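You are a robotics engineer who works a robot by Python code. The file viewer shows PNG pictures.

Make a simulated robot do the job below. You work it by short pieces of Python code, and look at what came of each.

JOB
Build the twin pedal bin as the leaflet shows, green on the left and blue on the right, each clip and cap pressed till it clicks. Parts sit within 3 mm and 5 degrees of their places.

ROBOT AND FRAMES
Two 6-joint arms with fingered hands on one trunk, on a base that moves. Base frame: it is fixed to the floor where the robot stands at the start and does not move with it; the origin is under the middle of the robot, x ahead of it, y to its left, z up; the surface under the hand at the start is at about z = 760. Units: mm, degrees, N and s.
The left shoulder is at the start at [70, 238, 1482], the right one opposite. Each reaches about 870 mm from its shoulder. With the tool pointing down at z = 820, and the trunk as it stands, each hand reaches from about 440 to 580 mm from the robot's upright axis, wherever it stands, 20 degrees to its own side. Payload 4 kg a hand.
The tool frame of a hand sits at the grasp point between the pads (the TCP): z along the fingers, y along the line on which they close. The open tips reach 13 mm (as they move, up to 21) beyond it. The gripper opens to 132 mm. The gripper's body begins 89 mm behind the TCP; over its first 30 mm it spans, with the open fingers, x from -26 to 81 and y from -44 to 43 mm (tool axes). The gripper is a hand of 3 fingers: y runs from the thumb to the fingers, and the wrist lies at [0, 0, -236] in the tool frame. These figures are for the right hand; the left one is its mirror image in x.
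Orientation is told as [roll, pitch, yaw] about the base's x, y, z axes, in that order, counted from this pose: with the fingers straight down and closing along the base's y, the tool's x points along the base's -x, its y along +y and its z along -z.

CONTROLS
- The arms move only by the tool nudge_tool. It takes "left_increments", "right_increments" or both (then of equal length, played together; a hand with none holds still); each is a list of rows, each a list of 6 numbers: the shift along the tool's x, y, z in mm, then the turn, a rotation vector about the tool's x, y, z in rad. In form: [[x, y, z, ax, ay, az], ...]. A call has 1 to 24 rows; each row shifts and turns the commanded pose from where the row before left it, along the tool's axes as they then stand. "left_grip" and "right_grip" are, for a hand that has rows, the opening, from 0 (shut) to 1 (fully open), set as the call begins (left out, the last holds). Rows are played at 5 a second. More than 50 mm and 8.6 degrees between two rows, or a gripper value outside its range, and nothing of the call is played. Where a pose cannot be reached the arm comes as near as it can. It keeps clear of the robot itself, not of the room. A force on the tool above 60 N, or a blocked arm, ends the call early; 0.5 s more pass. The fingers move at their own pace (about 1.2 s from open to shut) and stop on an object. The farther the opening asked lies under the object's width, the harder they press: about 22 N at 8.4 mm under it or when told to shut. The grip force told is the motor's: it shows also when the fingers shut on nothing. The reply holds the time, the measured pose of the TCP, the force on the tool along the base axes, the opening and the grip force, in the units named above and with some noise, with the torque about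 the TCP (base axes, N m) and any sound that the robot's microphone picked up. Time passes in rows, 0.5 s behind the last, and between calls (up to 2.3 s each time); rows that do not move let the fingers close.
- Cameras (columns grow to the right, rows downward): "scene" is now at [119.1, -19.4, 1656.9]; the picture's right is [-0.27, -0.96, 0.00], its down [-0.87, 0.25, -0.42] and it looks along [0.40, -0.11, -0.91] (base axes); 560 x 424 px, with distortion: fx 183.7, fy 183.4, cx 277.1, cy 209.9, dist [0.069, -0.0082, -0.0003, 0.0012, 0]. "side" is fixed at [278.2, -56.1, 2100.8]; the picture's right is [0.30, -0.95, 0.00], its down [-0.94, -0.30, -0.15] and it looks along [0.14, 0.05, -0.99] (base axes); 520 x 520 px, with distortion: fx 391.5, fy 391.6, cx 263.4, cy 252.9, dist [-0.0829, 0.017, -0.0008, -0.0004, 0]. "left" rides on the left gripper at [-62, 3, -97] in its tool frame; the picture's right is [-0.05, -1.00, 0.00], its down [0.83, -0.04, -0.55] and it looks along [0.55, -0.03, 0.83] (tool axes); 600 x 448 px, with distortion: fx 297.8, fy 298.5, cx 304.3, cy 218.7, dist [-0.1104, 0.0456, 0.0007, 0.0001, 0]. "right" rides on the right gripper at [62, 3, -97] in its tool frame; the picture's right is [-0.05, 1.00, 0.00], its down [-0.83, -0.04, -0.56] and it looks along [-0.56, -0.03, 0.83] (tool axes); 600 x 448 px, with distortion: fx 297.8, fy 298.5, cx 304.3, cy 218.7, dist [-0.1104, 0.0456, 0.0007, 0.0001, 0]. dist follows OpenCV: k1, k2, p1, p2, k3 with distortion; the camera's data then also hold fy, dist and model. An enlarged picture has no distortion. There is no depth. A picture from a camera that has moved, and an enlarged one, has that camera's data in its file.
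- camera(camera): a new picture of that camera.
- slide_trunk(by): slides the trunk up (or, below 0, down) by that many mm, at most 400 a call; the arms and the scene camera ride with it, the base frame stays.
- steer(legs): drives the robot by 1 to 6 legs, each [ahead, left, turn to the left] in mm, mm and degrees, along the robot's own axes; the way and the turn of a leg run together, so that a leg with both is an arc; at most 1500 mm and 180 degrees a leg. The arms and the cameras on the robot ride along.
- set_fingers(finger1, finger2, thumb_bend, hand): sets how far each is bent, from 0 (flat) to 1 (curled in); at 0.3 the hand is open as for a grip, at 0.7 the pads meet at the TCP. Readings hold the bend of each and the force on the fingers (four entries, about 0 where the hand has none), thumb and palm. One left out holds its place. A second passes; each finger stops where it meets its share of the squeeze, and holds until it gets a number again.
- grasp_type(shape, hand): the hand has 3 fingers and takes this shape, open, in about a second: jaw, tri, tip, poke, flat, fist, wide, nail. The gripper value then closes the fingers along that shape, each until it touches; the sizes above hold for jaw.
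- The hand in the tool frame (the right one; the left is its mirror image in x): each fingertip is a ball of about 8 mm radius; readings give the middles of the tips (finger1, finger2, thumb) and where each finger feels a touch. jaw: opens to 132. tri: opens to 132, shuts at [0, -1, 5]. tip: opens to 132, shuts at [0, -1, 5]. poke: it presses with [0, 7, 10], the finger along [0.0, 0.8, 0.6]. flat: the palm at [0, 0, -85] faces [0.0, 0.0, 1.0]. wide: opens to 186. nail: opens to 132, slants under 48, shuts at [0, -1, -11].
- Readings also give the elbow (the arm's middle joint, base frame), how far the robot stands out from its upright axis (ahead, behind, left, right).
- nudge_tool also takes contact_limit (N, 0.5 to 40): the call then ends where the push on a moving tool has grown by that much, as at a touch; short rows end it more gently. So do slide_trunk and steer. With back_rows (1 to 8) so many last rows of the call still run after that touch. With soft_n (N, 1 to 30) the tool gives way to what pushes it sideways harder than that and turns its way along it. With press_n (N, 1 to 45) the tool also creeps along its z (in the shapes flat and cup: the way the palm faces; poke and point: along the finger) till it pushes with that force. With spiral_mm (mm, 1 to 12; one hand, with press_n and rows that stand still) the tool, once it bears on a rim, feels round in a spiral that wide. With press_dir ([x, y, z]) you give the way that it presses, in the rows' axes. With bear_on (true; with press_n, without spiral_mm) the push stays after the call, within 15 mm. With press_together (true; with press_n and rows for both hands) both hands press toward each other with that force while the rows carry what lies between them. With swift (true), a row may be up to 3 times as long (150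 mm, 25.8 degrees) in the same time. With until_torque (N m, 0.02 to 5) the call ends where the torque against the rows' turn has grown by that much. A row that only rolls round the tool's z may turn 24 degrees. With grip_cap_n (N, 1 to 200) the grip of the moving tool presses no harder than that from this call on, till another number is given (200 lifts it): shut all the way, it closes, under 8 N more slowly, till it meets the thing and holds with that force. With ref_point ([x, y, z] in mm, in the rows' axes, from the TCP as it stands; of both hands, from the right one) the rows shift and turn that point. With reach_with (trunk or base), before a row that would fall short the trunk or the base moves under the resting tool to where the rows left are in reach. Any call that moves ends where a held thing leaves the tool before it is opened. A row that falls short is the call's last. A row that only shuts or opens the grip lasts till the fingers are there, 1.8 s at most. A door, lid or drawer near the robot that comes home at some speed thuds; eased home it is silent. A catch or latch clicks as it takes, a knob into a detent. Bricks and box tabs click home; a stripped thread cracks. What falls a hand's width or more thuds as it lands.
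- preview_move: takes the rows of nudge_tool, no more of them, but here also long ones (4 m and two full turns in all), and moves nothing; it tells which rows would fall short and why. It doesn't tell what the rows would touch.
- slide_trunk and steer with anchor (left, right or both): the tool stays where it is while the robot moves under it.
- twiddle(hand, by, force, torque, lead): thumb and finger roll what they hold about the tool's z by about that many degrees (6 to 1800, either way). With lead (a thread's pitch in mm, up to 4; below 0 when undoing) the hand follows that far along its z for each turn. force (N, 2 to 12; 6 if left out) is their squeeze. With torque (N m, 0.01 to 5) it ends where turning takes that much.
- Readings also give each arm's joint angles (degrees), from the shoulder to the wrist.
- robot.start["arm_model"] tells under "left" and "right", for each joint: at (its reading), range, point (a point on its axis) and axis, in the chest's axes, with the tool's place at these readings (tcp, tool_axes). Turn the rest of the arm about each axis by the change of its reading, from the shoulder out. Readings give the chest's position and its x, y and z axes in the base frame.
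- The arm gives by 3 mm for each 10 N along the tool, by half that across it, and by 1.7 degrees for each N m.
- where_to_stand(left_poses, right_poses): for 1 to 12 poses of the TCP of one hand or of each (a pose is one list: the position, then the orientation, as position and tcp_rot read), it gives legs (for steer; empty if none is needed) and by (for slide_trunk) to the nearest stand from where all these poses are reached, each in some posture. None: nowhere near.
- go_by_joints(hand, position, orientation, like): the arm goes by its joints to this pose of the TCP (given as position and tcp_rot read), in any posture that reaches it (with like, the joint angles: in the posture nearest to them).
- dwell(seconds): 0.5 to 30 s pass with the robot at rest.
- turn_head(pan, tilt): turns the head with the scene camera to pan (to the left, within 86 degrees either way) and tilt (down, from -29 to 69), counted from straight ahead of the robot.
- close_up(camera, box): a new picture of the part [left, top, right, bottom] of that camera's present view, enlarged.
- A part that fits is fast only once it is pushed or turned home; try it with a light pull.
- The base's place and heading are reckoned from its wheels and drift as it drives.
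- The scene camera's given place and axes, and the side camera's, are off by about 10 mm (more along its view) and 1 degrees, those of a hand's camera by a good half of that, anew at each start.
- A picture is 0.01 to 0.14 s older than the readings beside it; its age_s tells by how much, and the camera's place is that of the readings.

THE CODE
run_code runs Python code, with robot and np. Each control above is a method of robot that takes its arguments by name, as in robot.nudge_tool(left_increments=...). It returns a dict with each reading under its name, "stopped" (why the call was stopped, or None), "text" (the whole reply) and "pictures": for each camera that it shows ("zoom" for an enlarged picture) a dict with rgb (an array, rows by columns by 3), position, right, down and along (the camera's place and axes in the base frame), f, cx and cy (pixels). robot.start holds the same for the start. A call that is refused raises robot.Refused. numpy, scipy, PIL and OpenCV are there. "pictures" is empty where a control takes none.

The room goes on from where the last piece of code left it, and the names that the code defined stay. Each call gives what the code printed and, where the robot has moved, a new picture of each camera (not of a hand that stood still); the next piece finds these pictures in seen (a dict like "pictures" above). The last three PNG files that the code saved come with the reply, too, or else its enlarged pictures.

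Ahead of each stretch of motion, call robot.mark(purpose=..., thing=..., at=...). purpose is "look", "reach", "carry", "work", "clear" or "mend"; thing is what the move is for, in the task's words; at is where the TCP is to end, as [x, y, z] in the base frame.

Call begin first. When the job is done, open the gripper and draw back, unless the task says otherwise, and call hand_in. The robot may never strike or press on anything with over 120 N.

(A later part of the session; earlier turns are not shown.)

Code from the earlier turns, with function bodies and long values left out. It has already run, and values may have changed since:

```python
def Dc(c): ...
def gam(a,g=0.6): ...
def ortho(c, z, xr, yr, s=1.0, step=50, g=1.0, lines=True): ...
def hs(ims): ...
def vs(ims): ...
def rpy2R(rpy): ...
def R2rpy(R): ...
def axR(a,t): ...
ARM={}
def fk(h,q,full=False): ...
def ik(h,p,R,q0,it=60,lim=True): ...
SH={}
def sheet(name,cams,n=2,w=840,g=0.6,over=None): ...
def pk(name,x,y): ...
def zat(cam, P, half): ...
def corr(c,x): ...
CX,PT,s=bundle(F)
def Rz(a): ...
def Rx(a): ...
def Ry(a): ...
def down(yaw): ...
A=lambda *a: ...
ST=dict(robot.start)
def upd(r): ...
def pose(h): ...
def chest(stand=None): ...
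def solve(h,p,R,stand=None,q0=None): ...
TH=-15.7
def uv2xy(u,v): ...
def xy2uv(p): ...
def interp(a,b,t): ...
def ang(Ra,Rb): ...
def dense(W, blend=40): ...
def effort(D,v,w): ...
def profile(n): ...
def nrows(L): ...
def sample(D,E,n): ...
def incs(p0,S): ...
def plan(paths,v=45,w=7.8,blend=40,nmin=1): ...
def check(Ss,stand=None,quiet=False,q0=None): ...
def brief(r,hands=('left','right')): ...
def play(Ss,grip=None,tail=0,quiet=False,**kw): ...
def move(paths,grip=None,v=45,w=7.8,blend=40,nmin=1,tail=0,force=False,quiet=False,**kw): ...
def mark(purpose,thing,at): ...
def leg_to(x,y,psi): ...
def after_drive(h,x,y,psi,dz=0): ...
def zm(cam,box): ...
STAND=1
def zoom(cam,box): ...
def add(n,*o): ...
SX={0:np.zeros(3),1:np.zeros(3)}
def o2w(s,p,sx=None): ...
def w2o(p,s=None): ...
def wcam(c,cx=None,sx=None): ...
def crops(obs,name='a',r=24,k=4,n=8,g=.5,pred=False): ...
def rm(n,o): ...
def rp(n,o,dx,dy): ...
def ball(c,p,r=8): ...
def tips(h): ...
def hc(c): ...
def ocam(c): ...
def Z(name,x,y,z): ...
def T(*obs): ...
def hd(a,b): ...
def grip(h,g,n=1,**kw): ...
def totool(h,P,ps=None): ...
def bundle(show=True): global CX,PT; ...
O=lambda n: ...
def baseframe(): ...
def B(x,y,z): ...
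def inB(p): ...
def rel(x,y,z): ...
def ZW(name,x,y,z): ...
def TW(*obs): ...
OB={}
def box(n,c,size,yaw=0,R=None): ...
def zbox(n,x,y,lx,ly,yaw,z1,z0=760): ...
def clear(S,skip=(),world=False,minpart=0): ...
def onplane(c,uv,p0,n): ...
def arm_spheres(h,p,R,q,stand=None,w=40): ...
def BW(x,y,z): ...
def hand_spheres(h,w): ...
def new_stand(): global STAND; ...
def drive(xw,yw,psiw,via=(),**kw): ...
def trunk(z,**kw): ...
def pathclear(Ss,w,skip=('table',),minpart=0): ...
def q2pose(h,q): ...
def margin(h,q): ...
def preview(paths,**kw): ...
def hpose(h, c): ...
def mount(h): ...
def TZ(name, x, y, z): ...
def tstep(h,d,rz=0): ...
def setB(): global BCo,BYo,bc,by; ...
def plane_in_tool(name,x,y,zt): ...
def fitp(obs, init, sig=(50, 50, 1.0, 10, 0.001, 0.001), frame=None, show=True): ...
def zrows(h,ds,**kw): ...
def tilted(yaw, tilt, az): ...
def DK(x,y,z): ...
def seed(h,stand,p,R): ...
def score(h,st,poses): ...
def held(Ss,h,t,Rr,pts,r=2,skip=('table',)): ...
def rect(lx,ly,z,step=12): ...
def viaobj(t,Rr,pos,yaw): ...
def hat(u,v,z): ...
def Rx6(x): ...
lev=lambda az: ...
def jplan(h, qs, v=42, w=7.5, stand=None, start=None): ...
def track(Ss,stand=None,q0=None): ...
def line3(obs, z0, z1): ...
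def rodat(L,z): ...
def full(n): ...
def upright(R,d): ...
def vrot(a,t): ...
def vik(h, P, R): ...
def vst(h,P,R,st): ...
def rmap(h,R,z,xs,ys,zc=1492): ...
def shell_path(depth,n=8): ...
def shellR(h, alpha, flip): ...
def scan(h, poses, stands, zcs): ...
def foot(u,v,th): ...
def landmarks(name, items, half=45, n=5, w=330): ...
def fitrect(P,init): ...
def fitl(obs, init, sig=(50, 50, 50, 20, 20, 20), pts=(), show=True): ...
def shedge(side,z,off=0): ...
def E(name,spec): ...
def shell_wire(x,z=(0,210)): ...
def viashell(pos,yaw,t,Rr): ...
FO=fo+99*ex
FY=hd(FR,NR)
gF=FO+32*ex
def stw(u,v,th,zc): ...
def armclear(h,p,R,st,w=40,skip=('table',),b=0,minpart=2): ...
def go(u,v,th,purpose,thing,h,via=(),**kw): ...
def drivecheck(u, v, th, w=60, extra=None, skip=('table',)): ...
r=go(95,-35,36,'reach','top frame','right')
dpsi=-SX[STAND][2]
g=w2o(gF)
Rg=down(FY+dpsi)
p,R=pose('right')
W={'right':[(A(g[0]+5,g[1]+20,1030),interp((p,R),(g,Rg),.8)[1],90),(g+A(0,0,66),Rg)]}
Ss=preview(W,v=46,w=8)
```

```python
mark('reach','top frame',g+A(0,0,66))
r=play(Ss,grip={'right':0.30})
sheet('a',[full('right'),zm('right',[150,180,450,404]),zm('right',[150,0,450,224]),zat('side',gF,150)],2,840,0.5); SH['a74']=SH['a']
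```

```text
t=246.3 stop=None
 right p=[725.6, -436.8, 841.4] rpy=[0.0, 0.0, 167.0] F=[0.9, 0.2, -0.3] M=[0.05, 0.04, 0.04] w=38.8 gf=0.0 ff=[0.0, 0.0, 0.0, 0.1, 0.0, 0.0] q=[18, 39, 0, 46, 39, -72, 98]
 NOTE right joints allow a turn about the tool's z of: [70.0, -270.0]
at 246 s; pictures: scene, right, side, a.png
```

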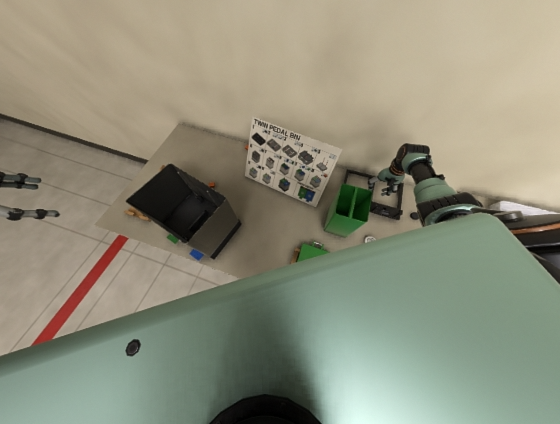

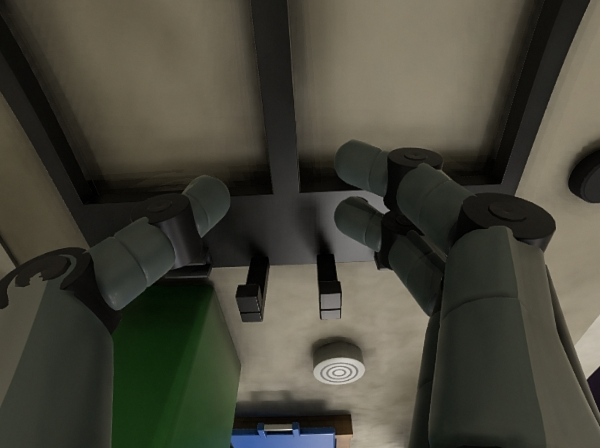

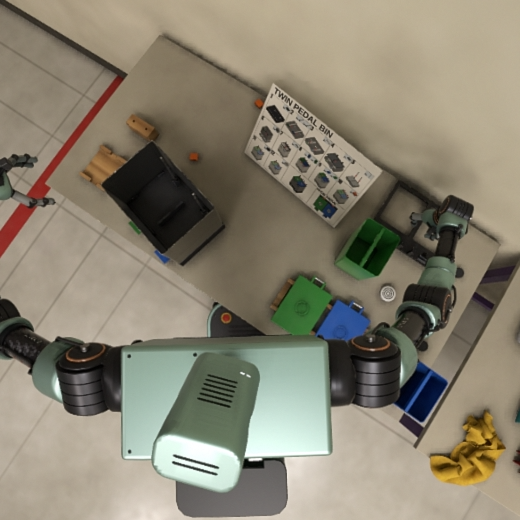

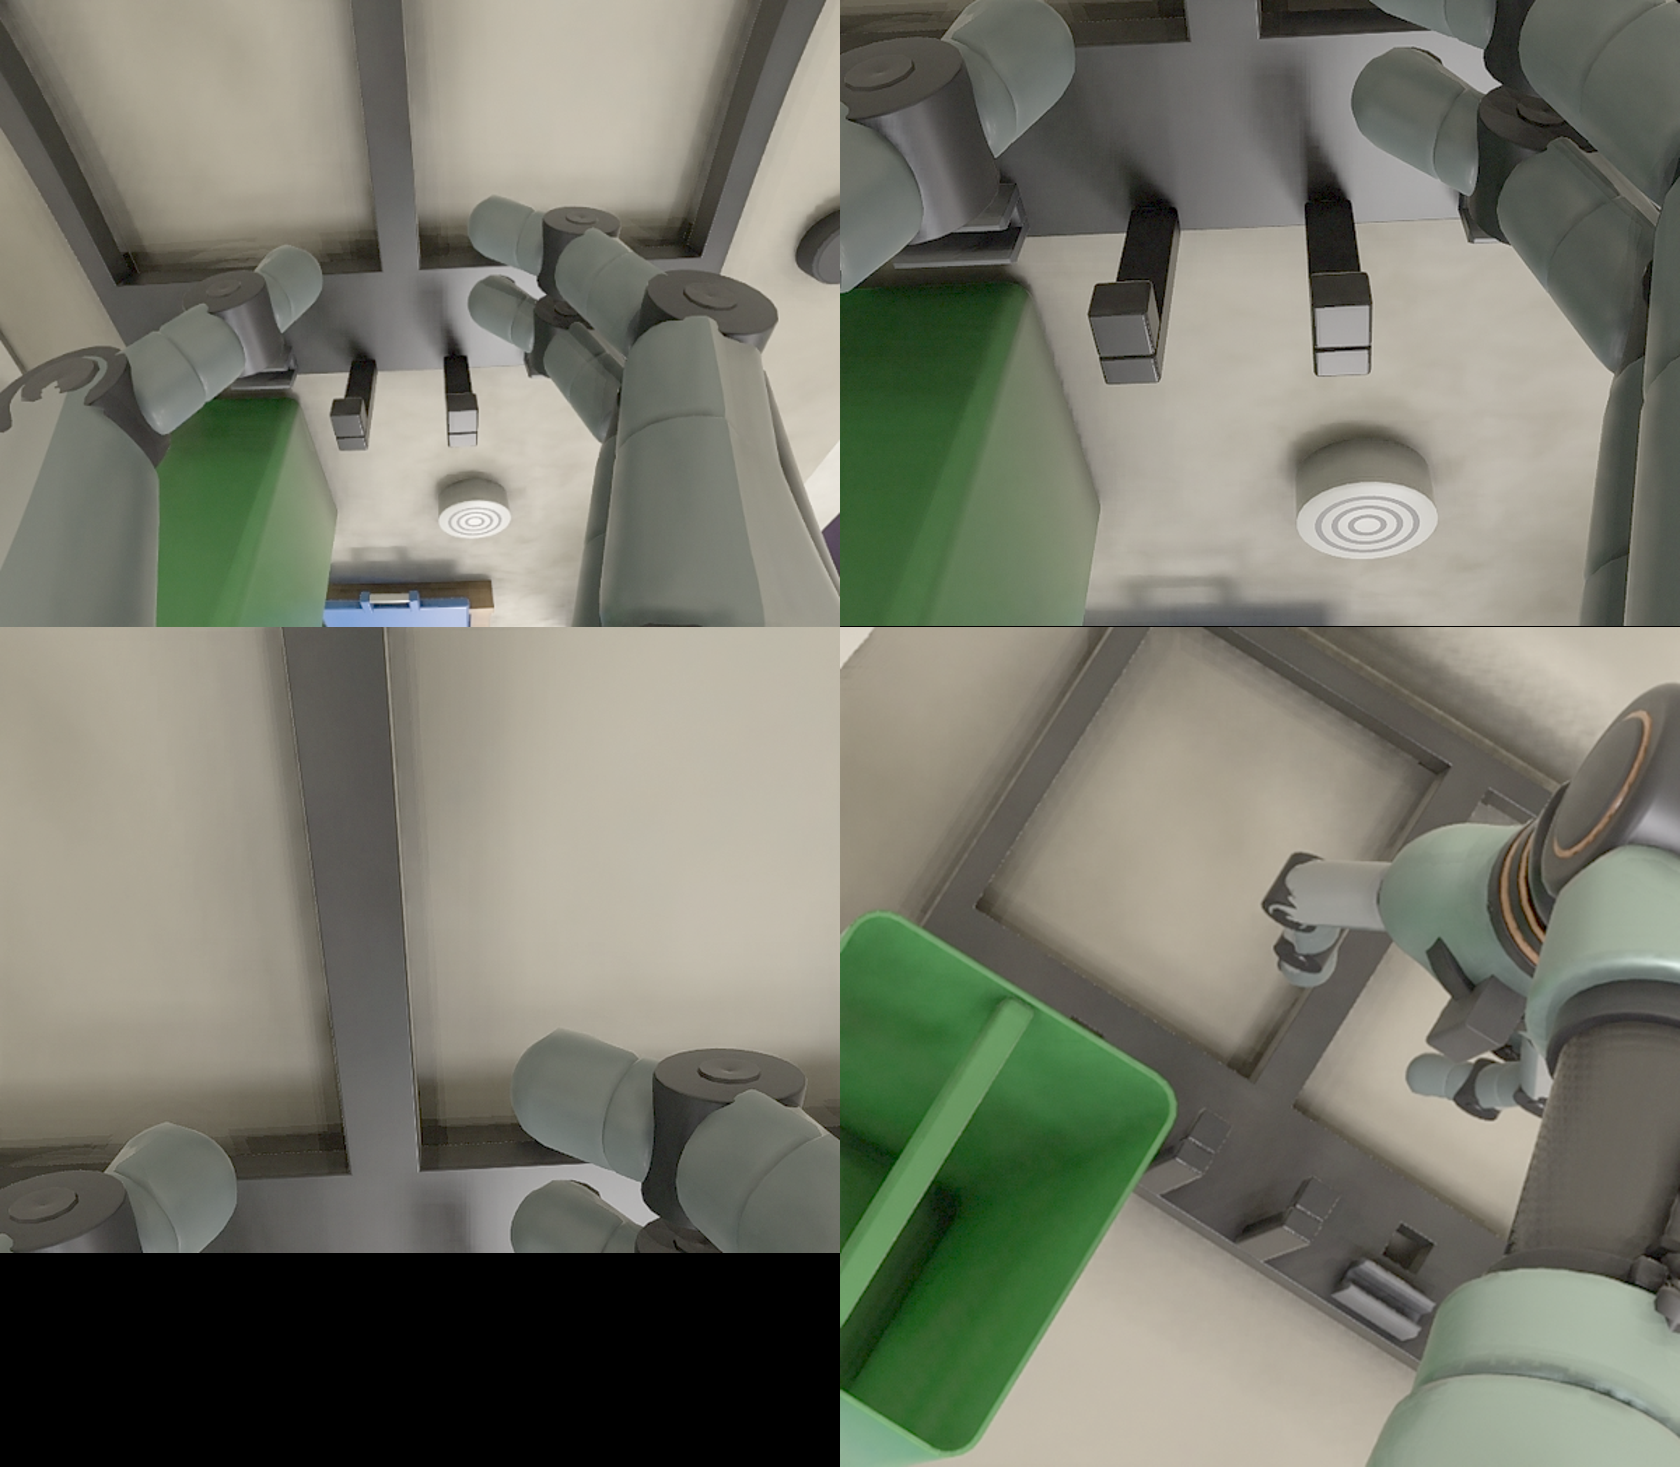

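```python
pts=[((55.5,-8.2,0),('a74',352,1176)),((55.5,8.2,0),('a74',421,1171)),((55.5,-128.2,0),('a74',117,285)),((55.5,128.2,0),('a74',697,258)),
     ((55.5,-128.2,0),('a74',975,906)),((55.5,-8.2,0),('a74',1254,1082)),((55.5,8.2,0),('a74',1293,1106)),((-87.6,-8.2,0),('a74',1451,766)),((-87.6,8.2,0),('a74',1487,788))]
ln=E('a74',[(((0,-8.2,0),(1,-8.2,0)),[(284,632)]),(((0,8.2,0),(1,8.2,0)),[(385,632)]),(((111.2,0,0),(111.2,1,0)),[(1060,235),(1440,218)])])
xf=fitl(ln,[*w2o(FO),FY+dpsi,0,0],sig=(50,50,50,20,.01,.01),pts=pts)
gp_=xf[:3]+Rx6(xf)@A(32,0,0); print(gp_,totool('right',gp_))
xf2=fitl(ln,[*w2o(FO),FY+dpsi,0,0],sig=(50,50,50,20,.01,.01),pts=pts[:4]); print(totool('right',xf2[:3]+Rx6(xf2)@A(32,0,0)))
print('lower edge',[Z('a74',430,1135,z) for z in (770,)],Z('a74',430,1170,778))
```

```text
fit [ 755.4  -439.99  782.54  166.99    0.      0.  ] +- [0.2  0.2  0.36 0.12 0.01 0.01] 
 res [-0.3, 0.6, -0.5, -0.5, 1.3, -0.1, 0.7, 1.0, 0.3, -1.7, 0.1, 3.7, -0.2, -0.7, -0.2, -0.2, -0.3, -0.3, -0.3, -0.4, -0.6, 0.6]
[ 724.23 -432.79  782.54] [-2.24 -3.6  58.86]
fit [ 752.83 -438.77  778.79  166.7     0.     -0.  ] +- [0.37 0.26 0.5  0.14 0.01 0.01] 
 res [-0.2, 0.3, 0.1, -0.2, 0.7, -0.6, 0.2, 0.1, -0.4, 0.2, -0.3, 0.1]
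[-5.03 -4.37 62.61]
lower edge [array([ 700.64, -437.11,  770.  ])] [ 696.   -435.73  778.  ]
at 246 s; pictures: none, as the robot has not moved
```

```python
p,R=pose('right'); gt=xf2[:3]+Rx6(xf2)@A(31.5,0,0)
mark('reach','top frame',A(gt[0],gt[1],779.3))
r=move({'right':[(A(gt[0],gt[1],p[2]-12),down(166.8))]},nmin=3); print(totool('right',gt))
r=trunk(ST['chest position'][2]-(pose('right')[0][2]-779.5)); brief(r,['right']); print(totool('right',gt))
sheet('a',[full('right'),zat('side',gF,70)],2,840,0.5); SH['a75']=SH['a']
```

```text
t=247.2 stop=None
 right p=[723.7, -431.9, 830.0] rpy=[0.0, 0.0, 167.0] F=[-0.4, 0.1, 0.2] M=[0.02, 0.0, 0.01] w=38.8 gf=0.1 ff=[0.1, 0.0, 0.0, 0.1, 0.1, 0.0] q=[18, 38, 0, 44, 38, -71, 97]
 NOTE right joints allow a turn about the tool's z of: [70.0, -270.0]
[-1.58 -0.02 51.21]
chest [107.6, -48.6, 1373.3] None
t=248.4 stop=None
 right p=[723.9, -432.4, 779.5] rpy=[0.0, 0.0, 167.0] F=[0.1, 0.0, -0.5] M=[0.01, 0.01, 0.01] w=38.8 gf=0.0 ff=[0.0, 0.0, 0.1, 0.0, 0.1, 0.0] q=[18, 38, 0, 44, 38, -71, 98]
[-1.88 -0.46  0.71]
at 248 s; pictures: scene, right, left, side, a.png
```

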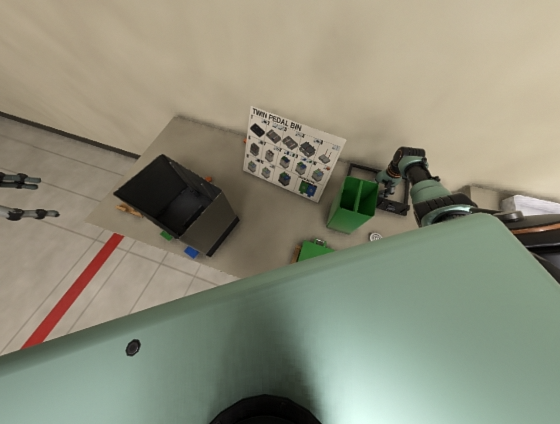

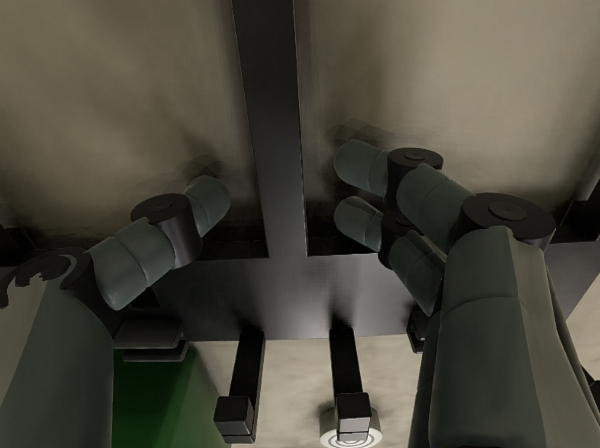

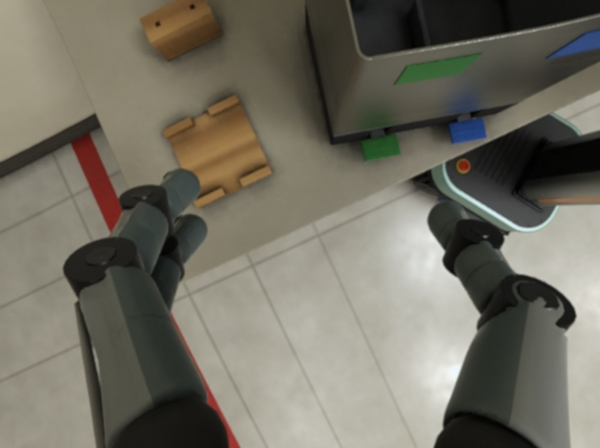

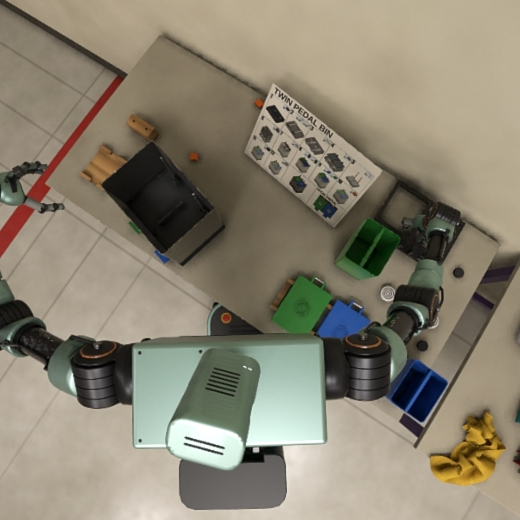

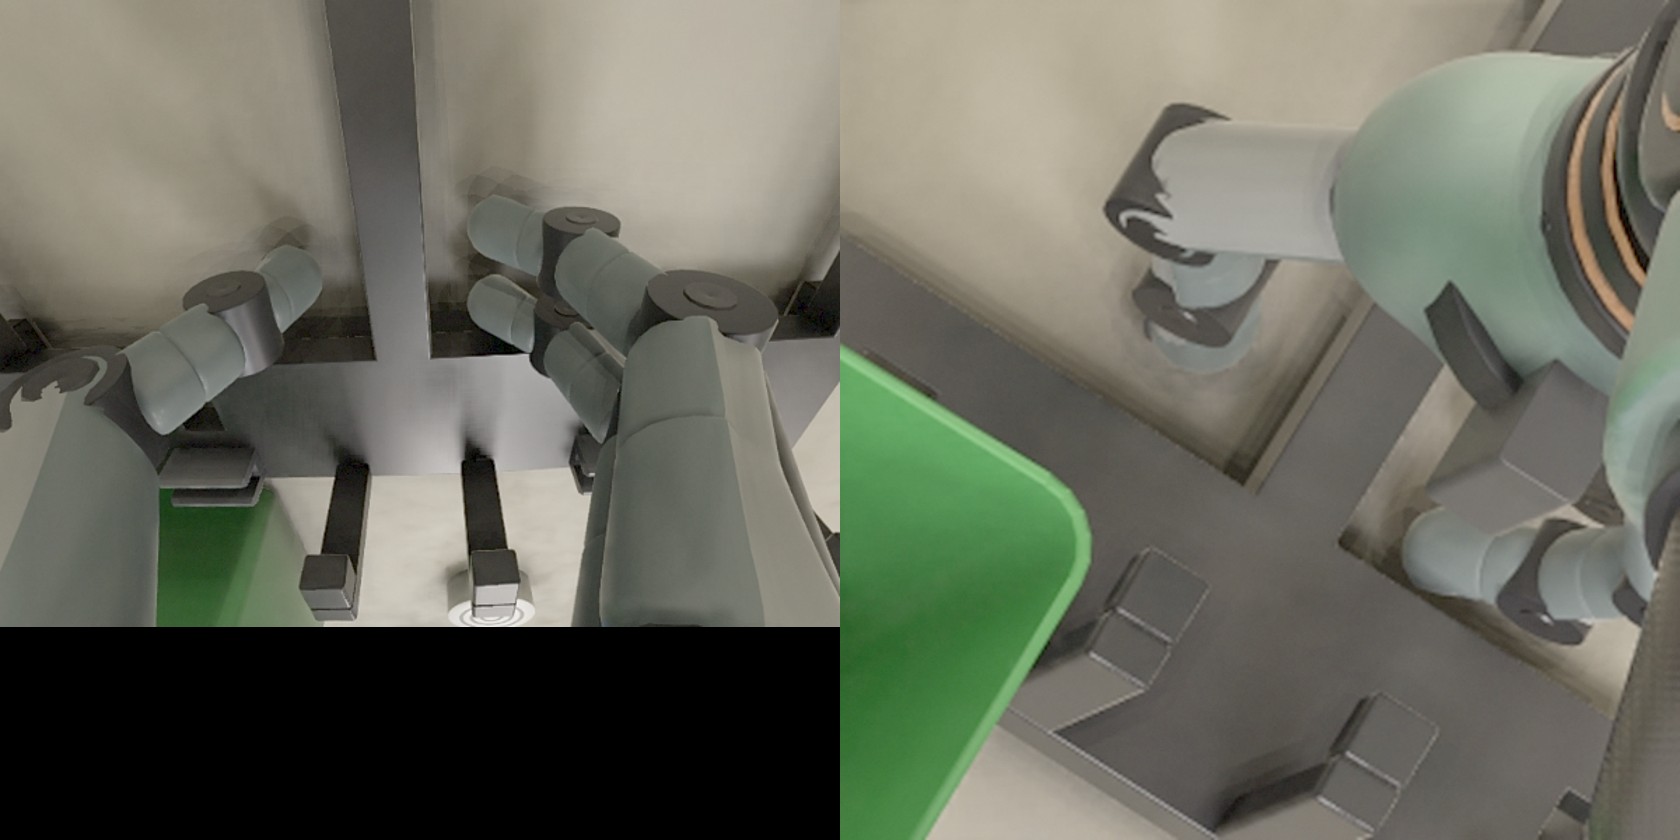

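```python
for a,b in (((352,1176),(375,360)),((421,1171),(430,358))):
    P,e=T(('a74',*a),('a75',*b)); print(P,np.round(e,1),totool('right',P))
w_=np.linalg.norm(Z('a75',327,3,778.8)-Z('a75',410,3,778.8)); print('bar width at 778.8',w_, 'bar side visible?')
zt_=totool('right',P)[2]
if -1.5<zt_<2.6:
    mark('reach','top frame',pose('right')[0]); r=grip('right',0,1); print(r['right_touch'])
```

```text
[ 702.15 -419.4   783.17] [0.3 0.3] [-24.12  -7.78  -3.67]
[ 699.69 -434.63  784.51] [0.1 0.1] [-23.09   7.62  -5.01]
bar width at 778.8 15.75037774565241 bar side visible?
at 248 s; pictures: none, as the robot has not moved
```

```python
print([np.round(PT[n],1) for n in ('frFarL','frFarR','frNearR','frW_nr','frW_nl')])
for z in (777,779,781,783,785):
    a=Z('a75',402,359,z); b=Z('a75',415,473,z); a2=Z('a74',387,1173,z); b2=Z('a74',1250,226,z); dx=Rz(-167)
    print(z,'strip',round((dx@(b-a))[0],1),round((dx@(b2-a2))[0],1),'bar',round(abs((dx@(Z('a75',327,3,z)-Z('a75',410,3,z)))[1]),2),round(abs((dx@(Z('a74',284,632,z)-Z('a74',385,632,z)))[1]),2),'span',round(np.linalg.norm(Z('a74',117,285,z)-Z('a74',697,258,z)),1),'shift',np.round(dx@(a-a2),1))
sheet('a',[zm('right',[220,170,400,305]),zat('scene',w2o(A(640,-560,775)),60)],2,840,0.4)
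```

```text
[array([ 853.2, -357.5,  779.8]), array([ 780.1, -626.6,  780. ]), array([ 577. , -571.6,  779.6]), array([ 633.6, -575.6,  779.6]), array([ 665.2, -459.9,  779.1])]
777 strip 56.9 55.8 bar 16.02 16.03 span 259.3 shift [ 2.2 -0.8  0. ]
779 strip 55.7 55.0 bar 15.68 15.83 span 256.0 shift [ 1.6 -0.7  0. ]
781 strip 54.5 54.3 bar 15.35 15.62 span 252.7 shift [ 0.9 -0.7  0. ]
783 strip 53.3 53.6 bar 15.02 15.42 span 249.4 shift [ 0.3 -0.6  0. ]
785 strip 52.1 52.9 bar 14.68 15.21 span 246.1 shift [-0.3 -0.6  0. ]
at 248 s; pictures: a.png
```

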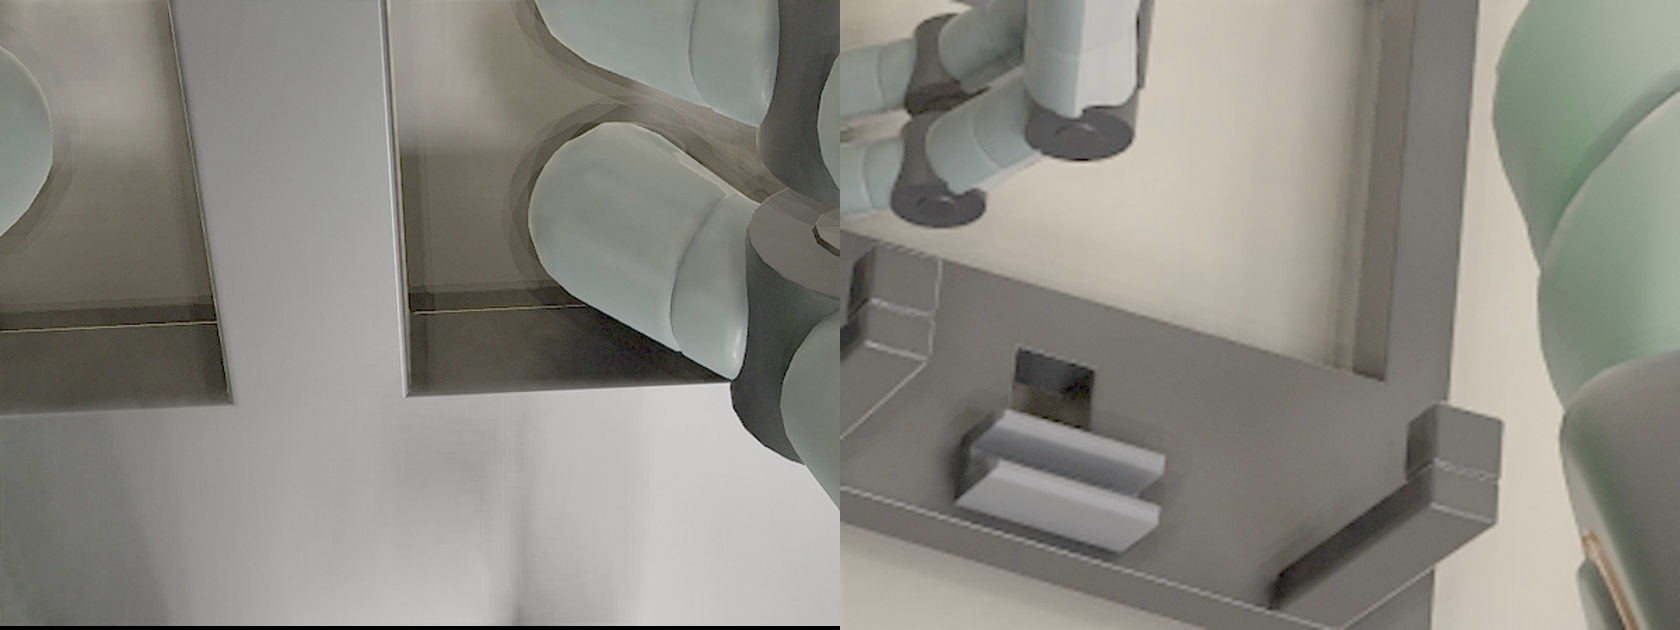

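```python
mark('reach','top frame',pose('right')[0]); r=grip('right',0,1); print(r['right_touch'])
ok=all(t is not None and 2<t[2]<7 for t in r['right_touch'])
if ok:
    mark('carry','top frame',pose('right')[0]+A(0,0,119))
    r=trunk(1492); brief(r,['right'])
p,R=pose('right')
sheet('a',[full('right'),zat('side',o2w(STAND,p),190),zat('scene',p,230)],2,840,0.5); SH['a76']=SH['a']
```

```text
t=250.1 stop=None
 right p=[723.4, -431.5, 778.4] rpy=[0.1, 0.0, 167.0] F=[-0.3, -0.1, -0.2] M=[-0.03, -0.01, -0.01] w=11.2 gf=22.0 ff=[10.2, 10.1, 0.0, 0.1, 20.4, 0.1] q=[18, 38, 0, 44, 38, -71, 97]
 NOTE left_mean force: [-0.1, 0.08, -0.1] | right_mean force: [0.12, 0.04, 0.06] | right_touch: [[11.7, 9.9, 5.3], [-10.7, 9.0, 4.8], [-0.2, -7.1, 4.7]] | right joints allow a turn about the tool's z of: [70.0, -270.0]
  tips [[12.7, 14.6, 4.7], [-11.7, 14.6, 5.4], [-0.3, -11.6, 3.8]] bend [0.66, 0.66, 0.67]
[[11.7, 9.9, 5.3], [-10.7, 9.0, 4.8], [-0.2, -7.1, 4.7]]
chest [108.9, -48.3, 1491.5] None
t=252.1 stop=None
 right p=[724.4, -430.5, 896.5] rpy=[0.0, 0.0, 167.0] F=[-0.5, 0.0, -1.3] M=[-0.03, 0.01, 0.03] w=11.2 gf=22.6 ff=[10.5, 10.2, 0.1, 0.0, 20.6, 0.1] q=[18, 38, 0, 44, 38, -71, 97]
 NOTE right_touch: [[11.4, 9.2, 5.7], [-11.0, 8.8, 4.9], [-0.4, -7.0, 4.2]]
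at 252 s; pictures: scene, right, left, side, a.png
```

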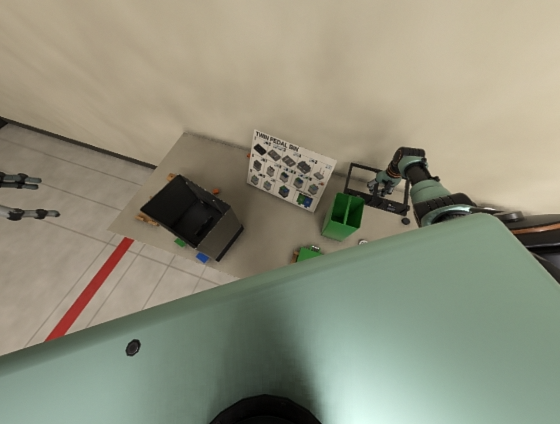

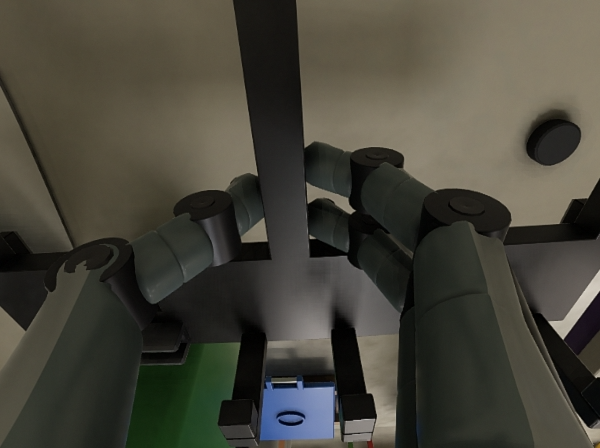

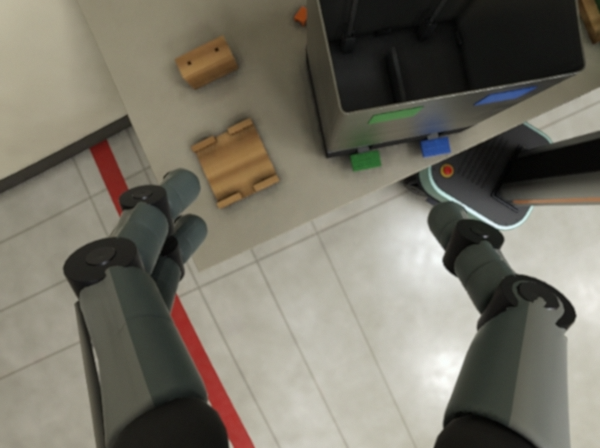

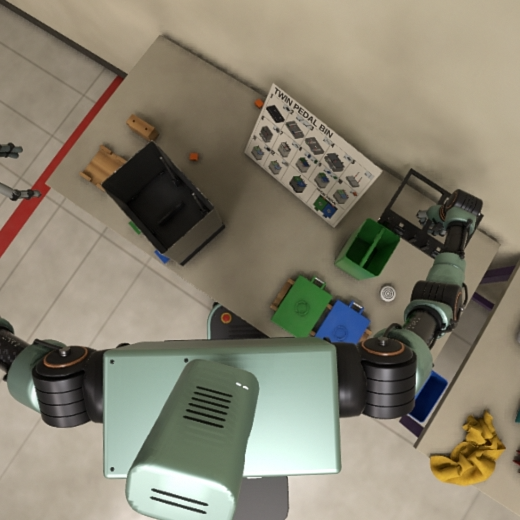

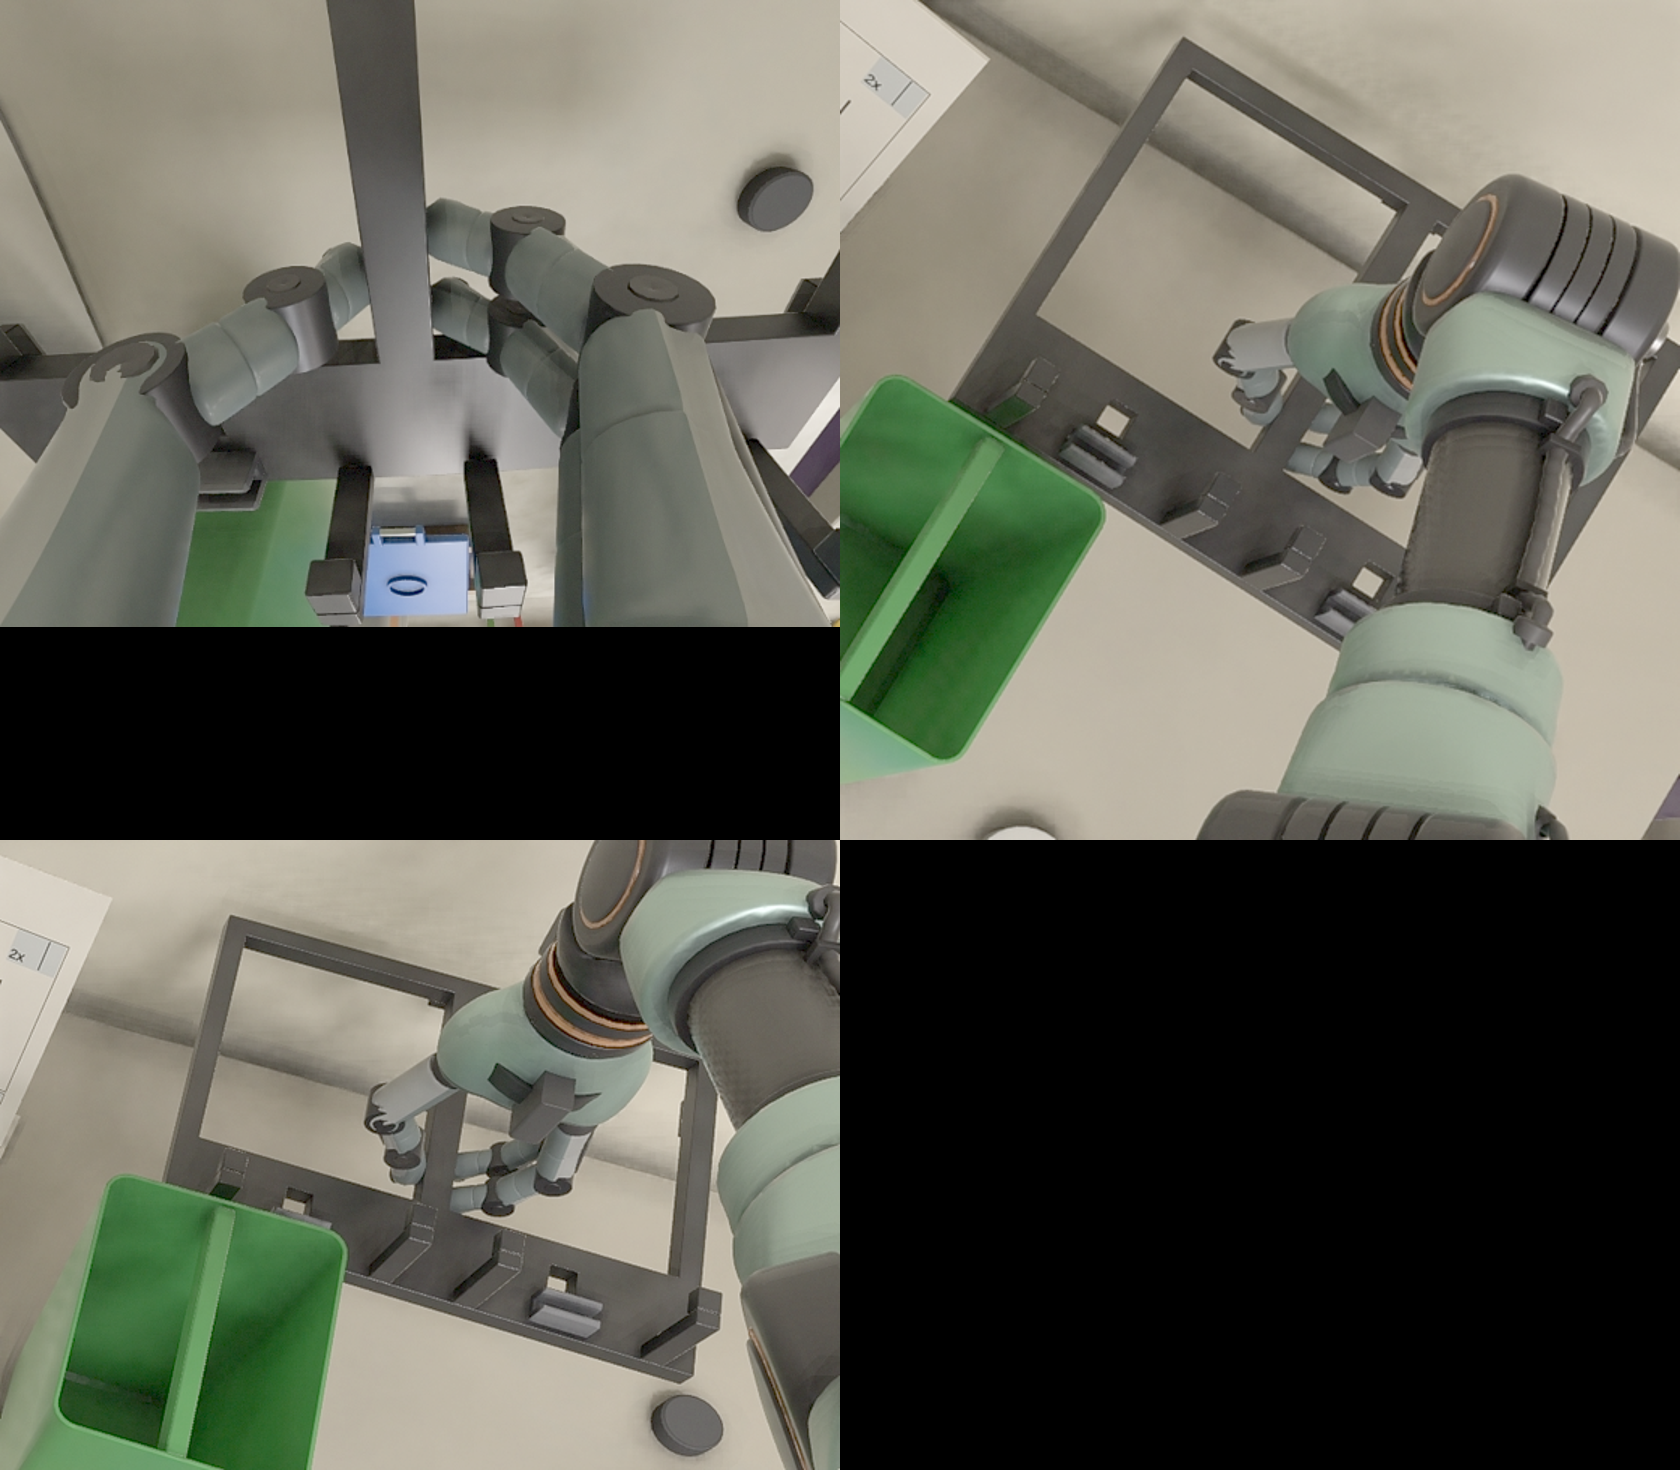

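```python
OB.pop('frame',None)
pts=[((55.5,-8,0),('a76',380,363)),((55.5,8,0),('a76',435,361)),((-99,-139.4,0),('a76',1184,37)),((-99,-139.4,0),('a76',231,915)),((55.5,-128,0),('a76',1036,317)),((55.5,-128,0),('a76',200,1137)),((111.2,139.4,0),('a76',693,1374)),((55.5,128,0),('a76',681,1274))]
ln=E('a76',[(((0,-8,0),(1,-8,0)),[(327,3)]),(((0,8,0),(1,8,0)),[(415,3)]),(((111.2,0,0),(111.2,1,0)),[(300,479),(540,470)]),(((55.5,0,0),(55.5,1,0)),[(20,380),(800,338)])])
p,R=pose('right')
xf=fitl(ln,[*(p+R@A(30,1,0)),167,0,0],pts=pts)
xh=fitl(ln,[*(p+R@A(30,1,0)),167,0,0],sig=(50,50,1,20,1,1),pts=pts[:2])
FT=R.T@(xh[:3]-p); FR_=R.T@Rx6(xh); print(FT,np.round(FR_,3))
FP=[(x+6,y,z) for x,y,z in rect(211,279,0,10)+rect(211,279,-20,10)]+[(100,y,55) for y in (-120,-20,20,120)]
u_=Rz(TH+dpsi)@A(-1,0,0)
W={'right':[(p+A(0,0,120)+u_*8,R,40),(p+A(0,0,185)+u_*30,R)]}
Ss=preview(W,v=42); held(Ss,'right',FT,FR_,FP,1); pathclear(Ss,16)
pe,Re=Ss['right'][-1]; print(xy2uv(o2w(STAND,pe)))
```

```text
fit [ 754.14 -439.3   901.84  166.95    1.48   -0.67] +- [0.22 0.2  0.46 0.1  0.34 0.17] 
 res [-0.1, 0.5, -0.3, 0.4, 0.2, -0.0, -0.1, -0.0, 0.1, 0.5, -1.2, -0.7, 1.1, 0.1, 0.1, -1.6, 0.5, -0.2, 0.0, 0.8, -0.5, 0.1]
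fit [ 751.2  -437.85  896.7   167.17   -0.09   -0.4 ] +- [0.76 0.37 0.92 0.31 0.42 0.4 ] 
 res [0.1, -0.3, -0.3, 0.3, 0.2, -0.1, -0.2, 0.1, 0.1, 0.0]
[27.77  1.13 -0.2 ] [[-1.    0.    0.  ]
 [ 0.    1.    0.01]
 [-0.    0.01 -1.  ]]
right rows 7 margins [28, 34, 30, 25, 19, 14, 12] dq 10 q [ -3.  64.   0.  87.  65. -86. 122.]
every row is in reach
held clearance [('gb', (24, 2)), ('wall', (35, 0)), ('leaf', (72, 3))]
right clearance [('wall', (82, 2, 0)), ('gb', (101, 2, 0)), ('leaf', (157, 1, 2))]
[ 756.05 -250.96]
at 252 s; pictures: scene, side
```

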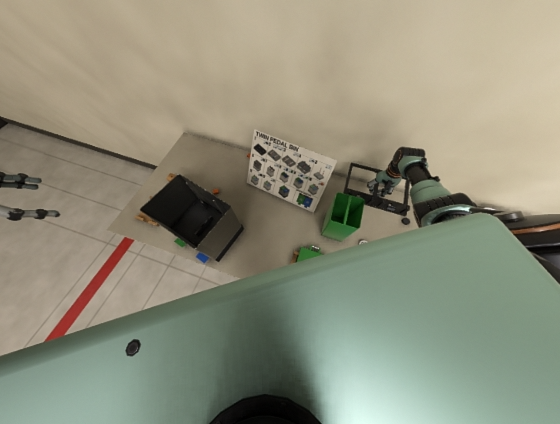

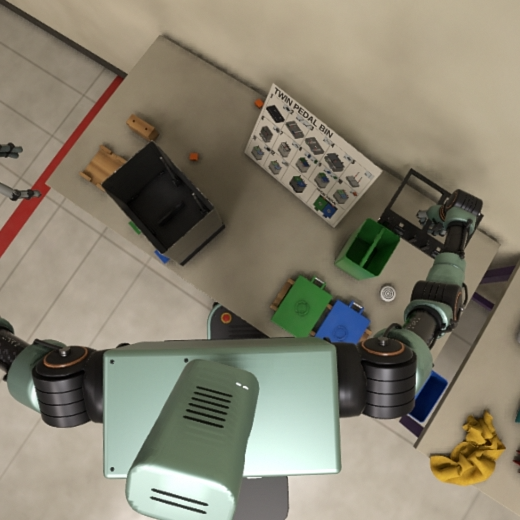

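```python
mark('carry','top frame',pe)
r=play(Ss); p,R=pose('right')
Pw=(p+R@FT)+np.array(FP)@(R@FR_).T; drivecheck(-250,165,52,extra=Pw,w=100)
r=go(-250,165,52,'carry','top frame','right')
landmarks('a77',[('scene',n) for n in ('leafTL','leafTR','leafBR','baseFL','baseFR','gring','bring','blkFR')],n=4,w=420)
sheet('b',[full('right'),zat('side',BW(0,-60,1040),300)],2,840,0.5); SH['b77']=SH['b']
```

```text
t=254.1 stop=None
 right p=[694.0, -425.2, 1082.2] rpy=[0.0, 0.0, 167.0] F=[0.1, -0.8, -1.7] M=[0.04, 0.01, -0.03] w=10.7 gf=21.4 ff=[10.4, 10.2, 0.1, 0.0, 20.5, 0.0] q=[-5, 67, 0, 88, 67, -84, 124]
 NOTE right_touch: [[12.6, 9.4, 5.5], [-11.7, 9.8, 5.1], [0.2, -5.5, 4.6]] | right joints allow a turn about the tool's z of: [40.0, -290.0]
drive clearance [(('held', 'bin'), (34, 0, np.float64(1.0))), (('held', 'leaf'), (38, 0, np.float64(0.17))), (('held', 'wall'), (65, 0, np.float64(0.0))), (('held', 'gb'), (84, 0, np.float64(0.5))), (('held', 'rodR'), (87, 0, np.float64(1.0)))]
legs [[-117.7, 380.4, 16.4]] -> [-197.2, 227.1, 38.5]
t=257.3 stop=None
 left p=[-100.4, 948.0, 1223.7] rpy=[3.0, -31.7, -25.4] F=[0.3, -0.6, 0.0] M=[-0.01, -0.06, -0.01] w=102.1 gf=0.1 ff=[0.0, 0.1, 0.0, 0.1, 0.0, 0.0] q=[23, 61, 0, 76, 86, -94, 19]
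 right p=[475.9, 31.3, 1082.9] rpy=[0.2, 0.3, -176.6] F=[0.4, 0.1, -0.6] M=[-0.02, 0.0, 0.0] w=10.7 gf=22.5 ff=[10.4, 10.3, 0.0, 0.0, 20.8, 0.0] q=[-6, 68, 0, 88, 68, -84, 124]
 NOTE right_touch: [[12.0, 9.7, 4.8], [-11.3, 10.1, 5.3], [0.0, -6.2, 3.8]]
stand uv [-263.51  173.54] 51.988271495928814
at 257 s; pictures: scene, right, left, side, a.png, b.png
```

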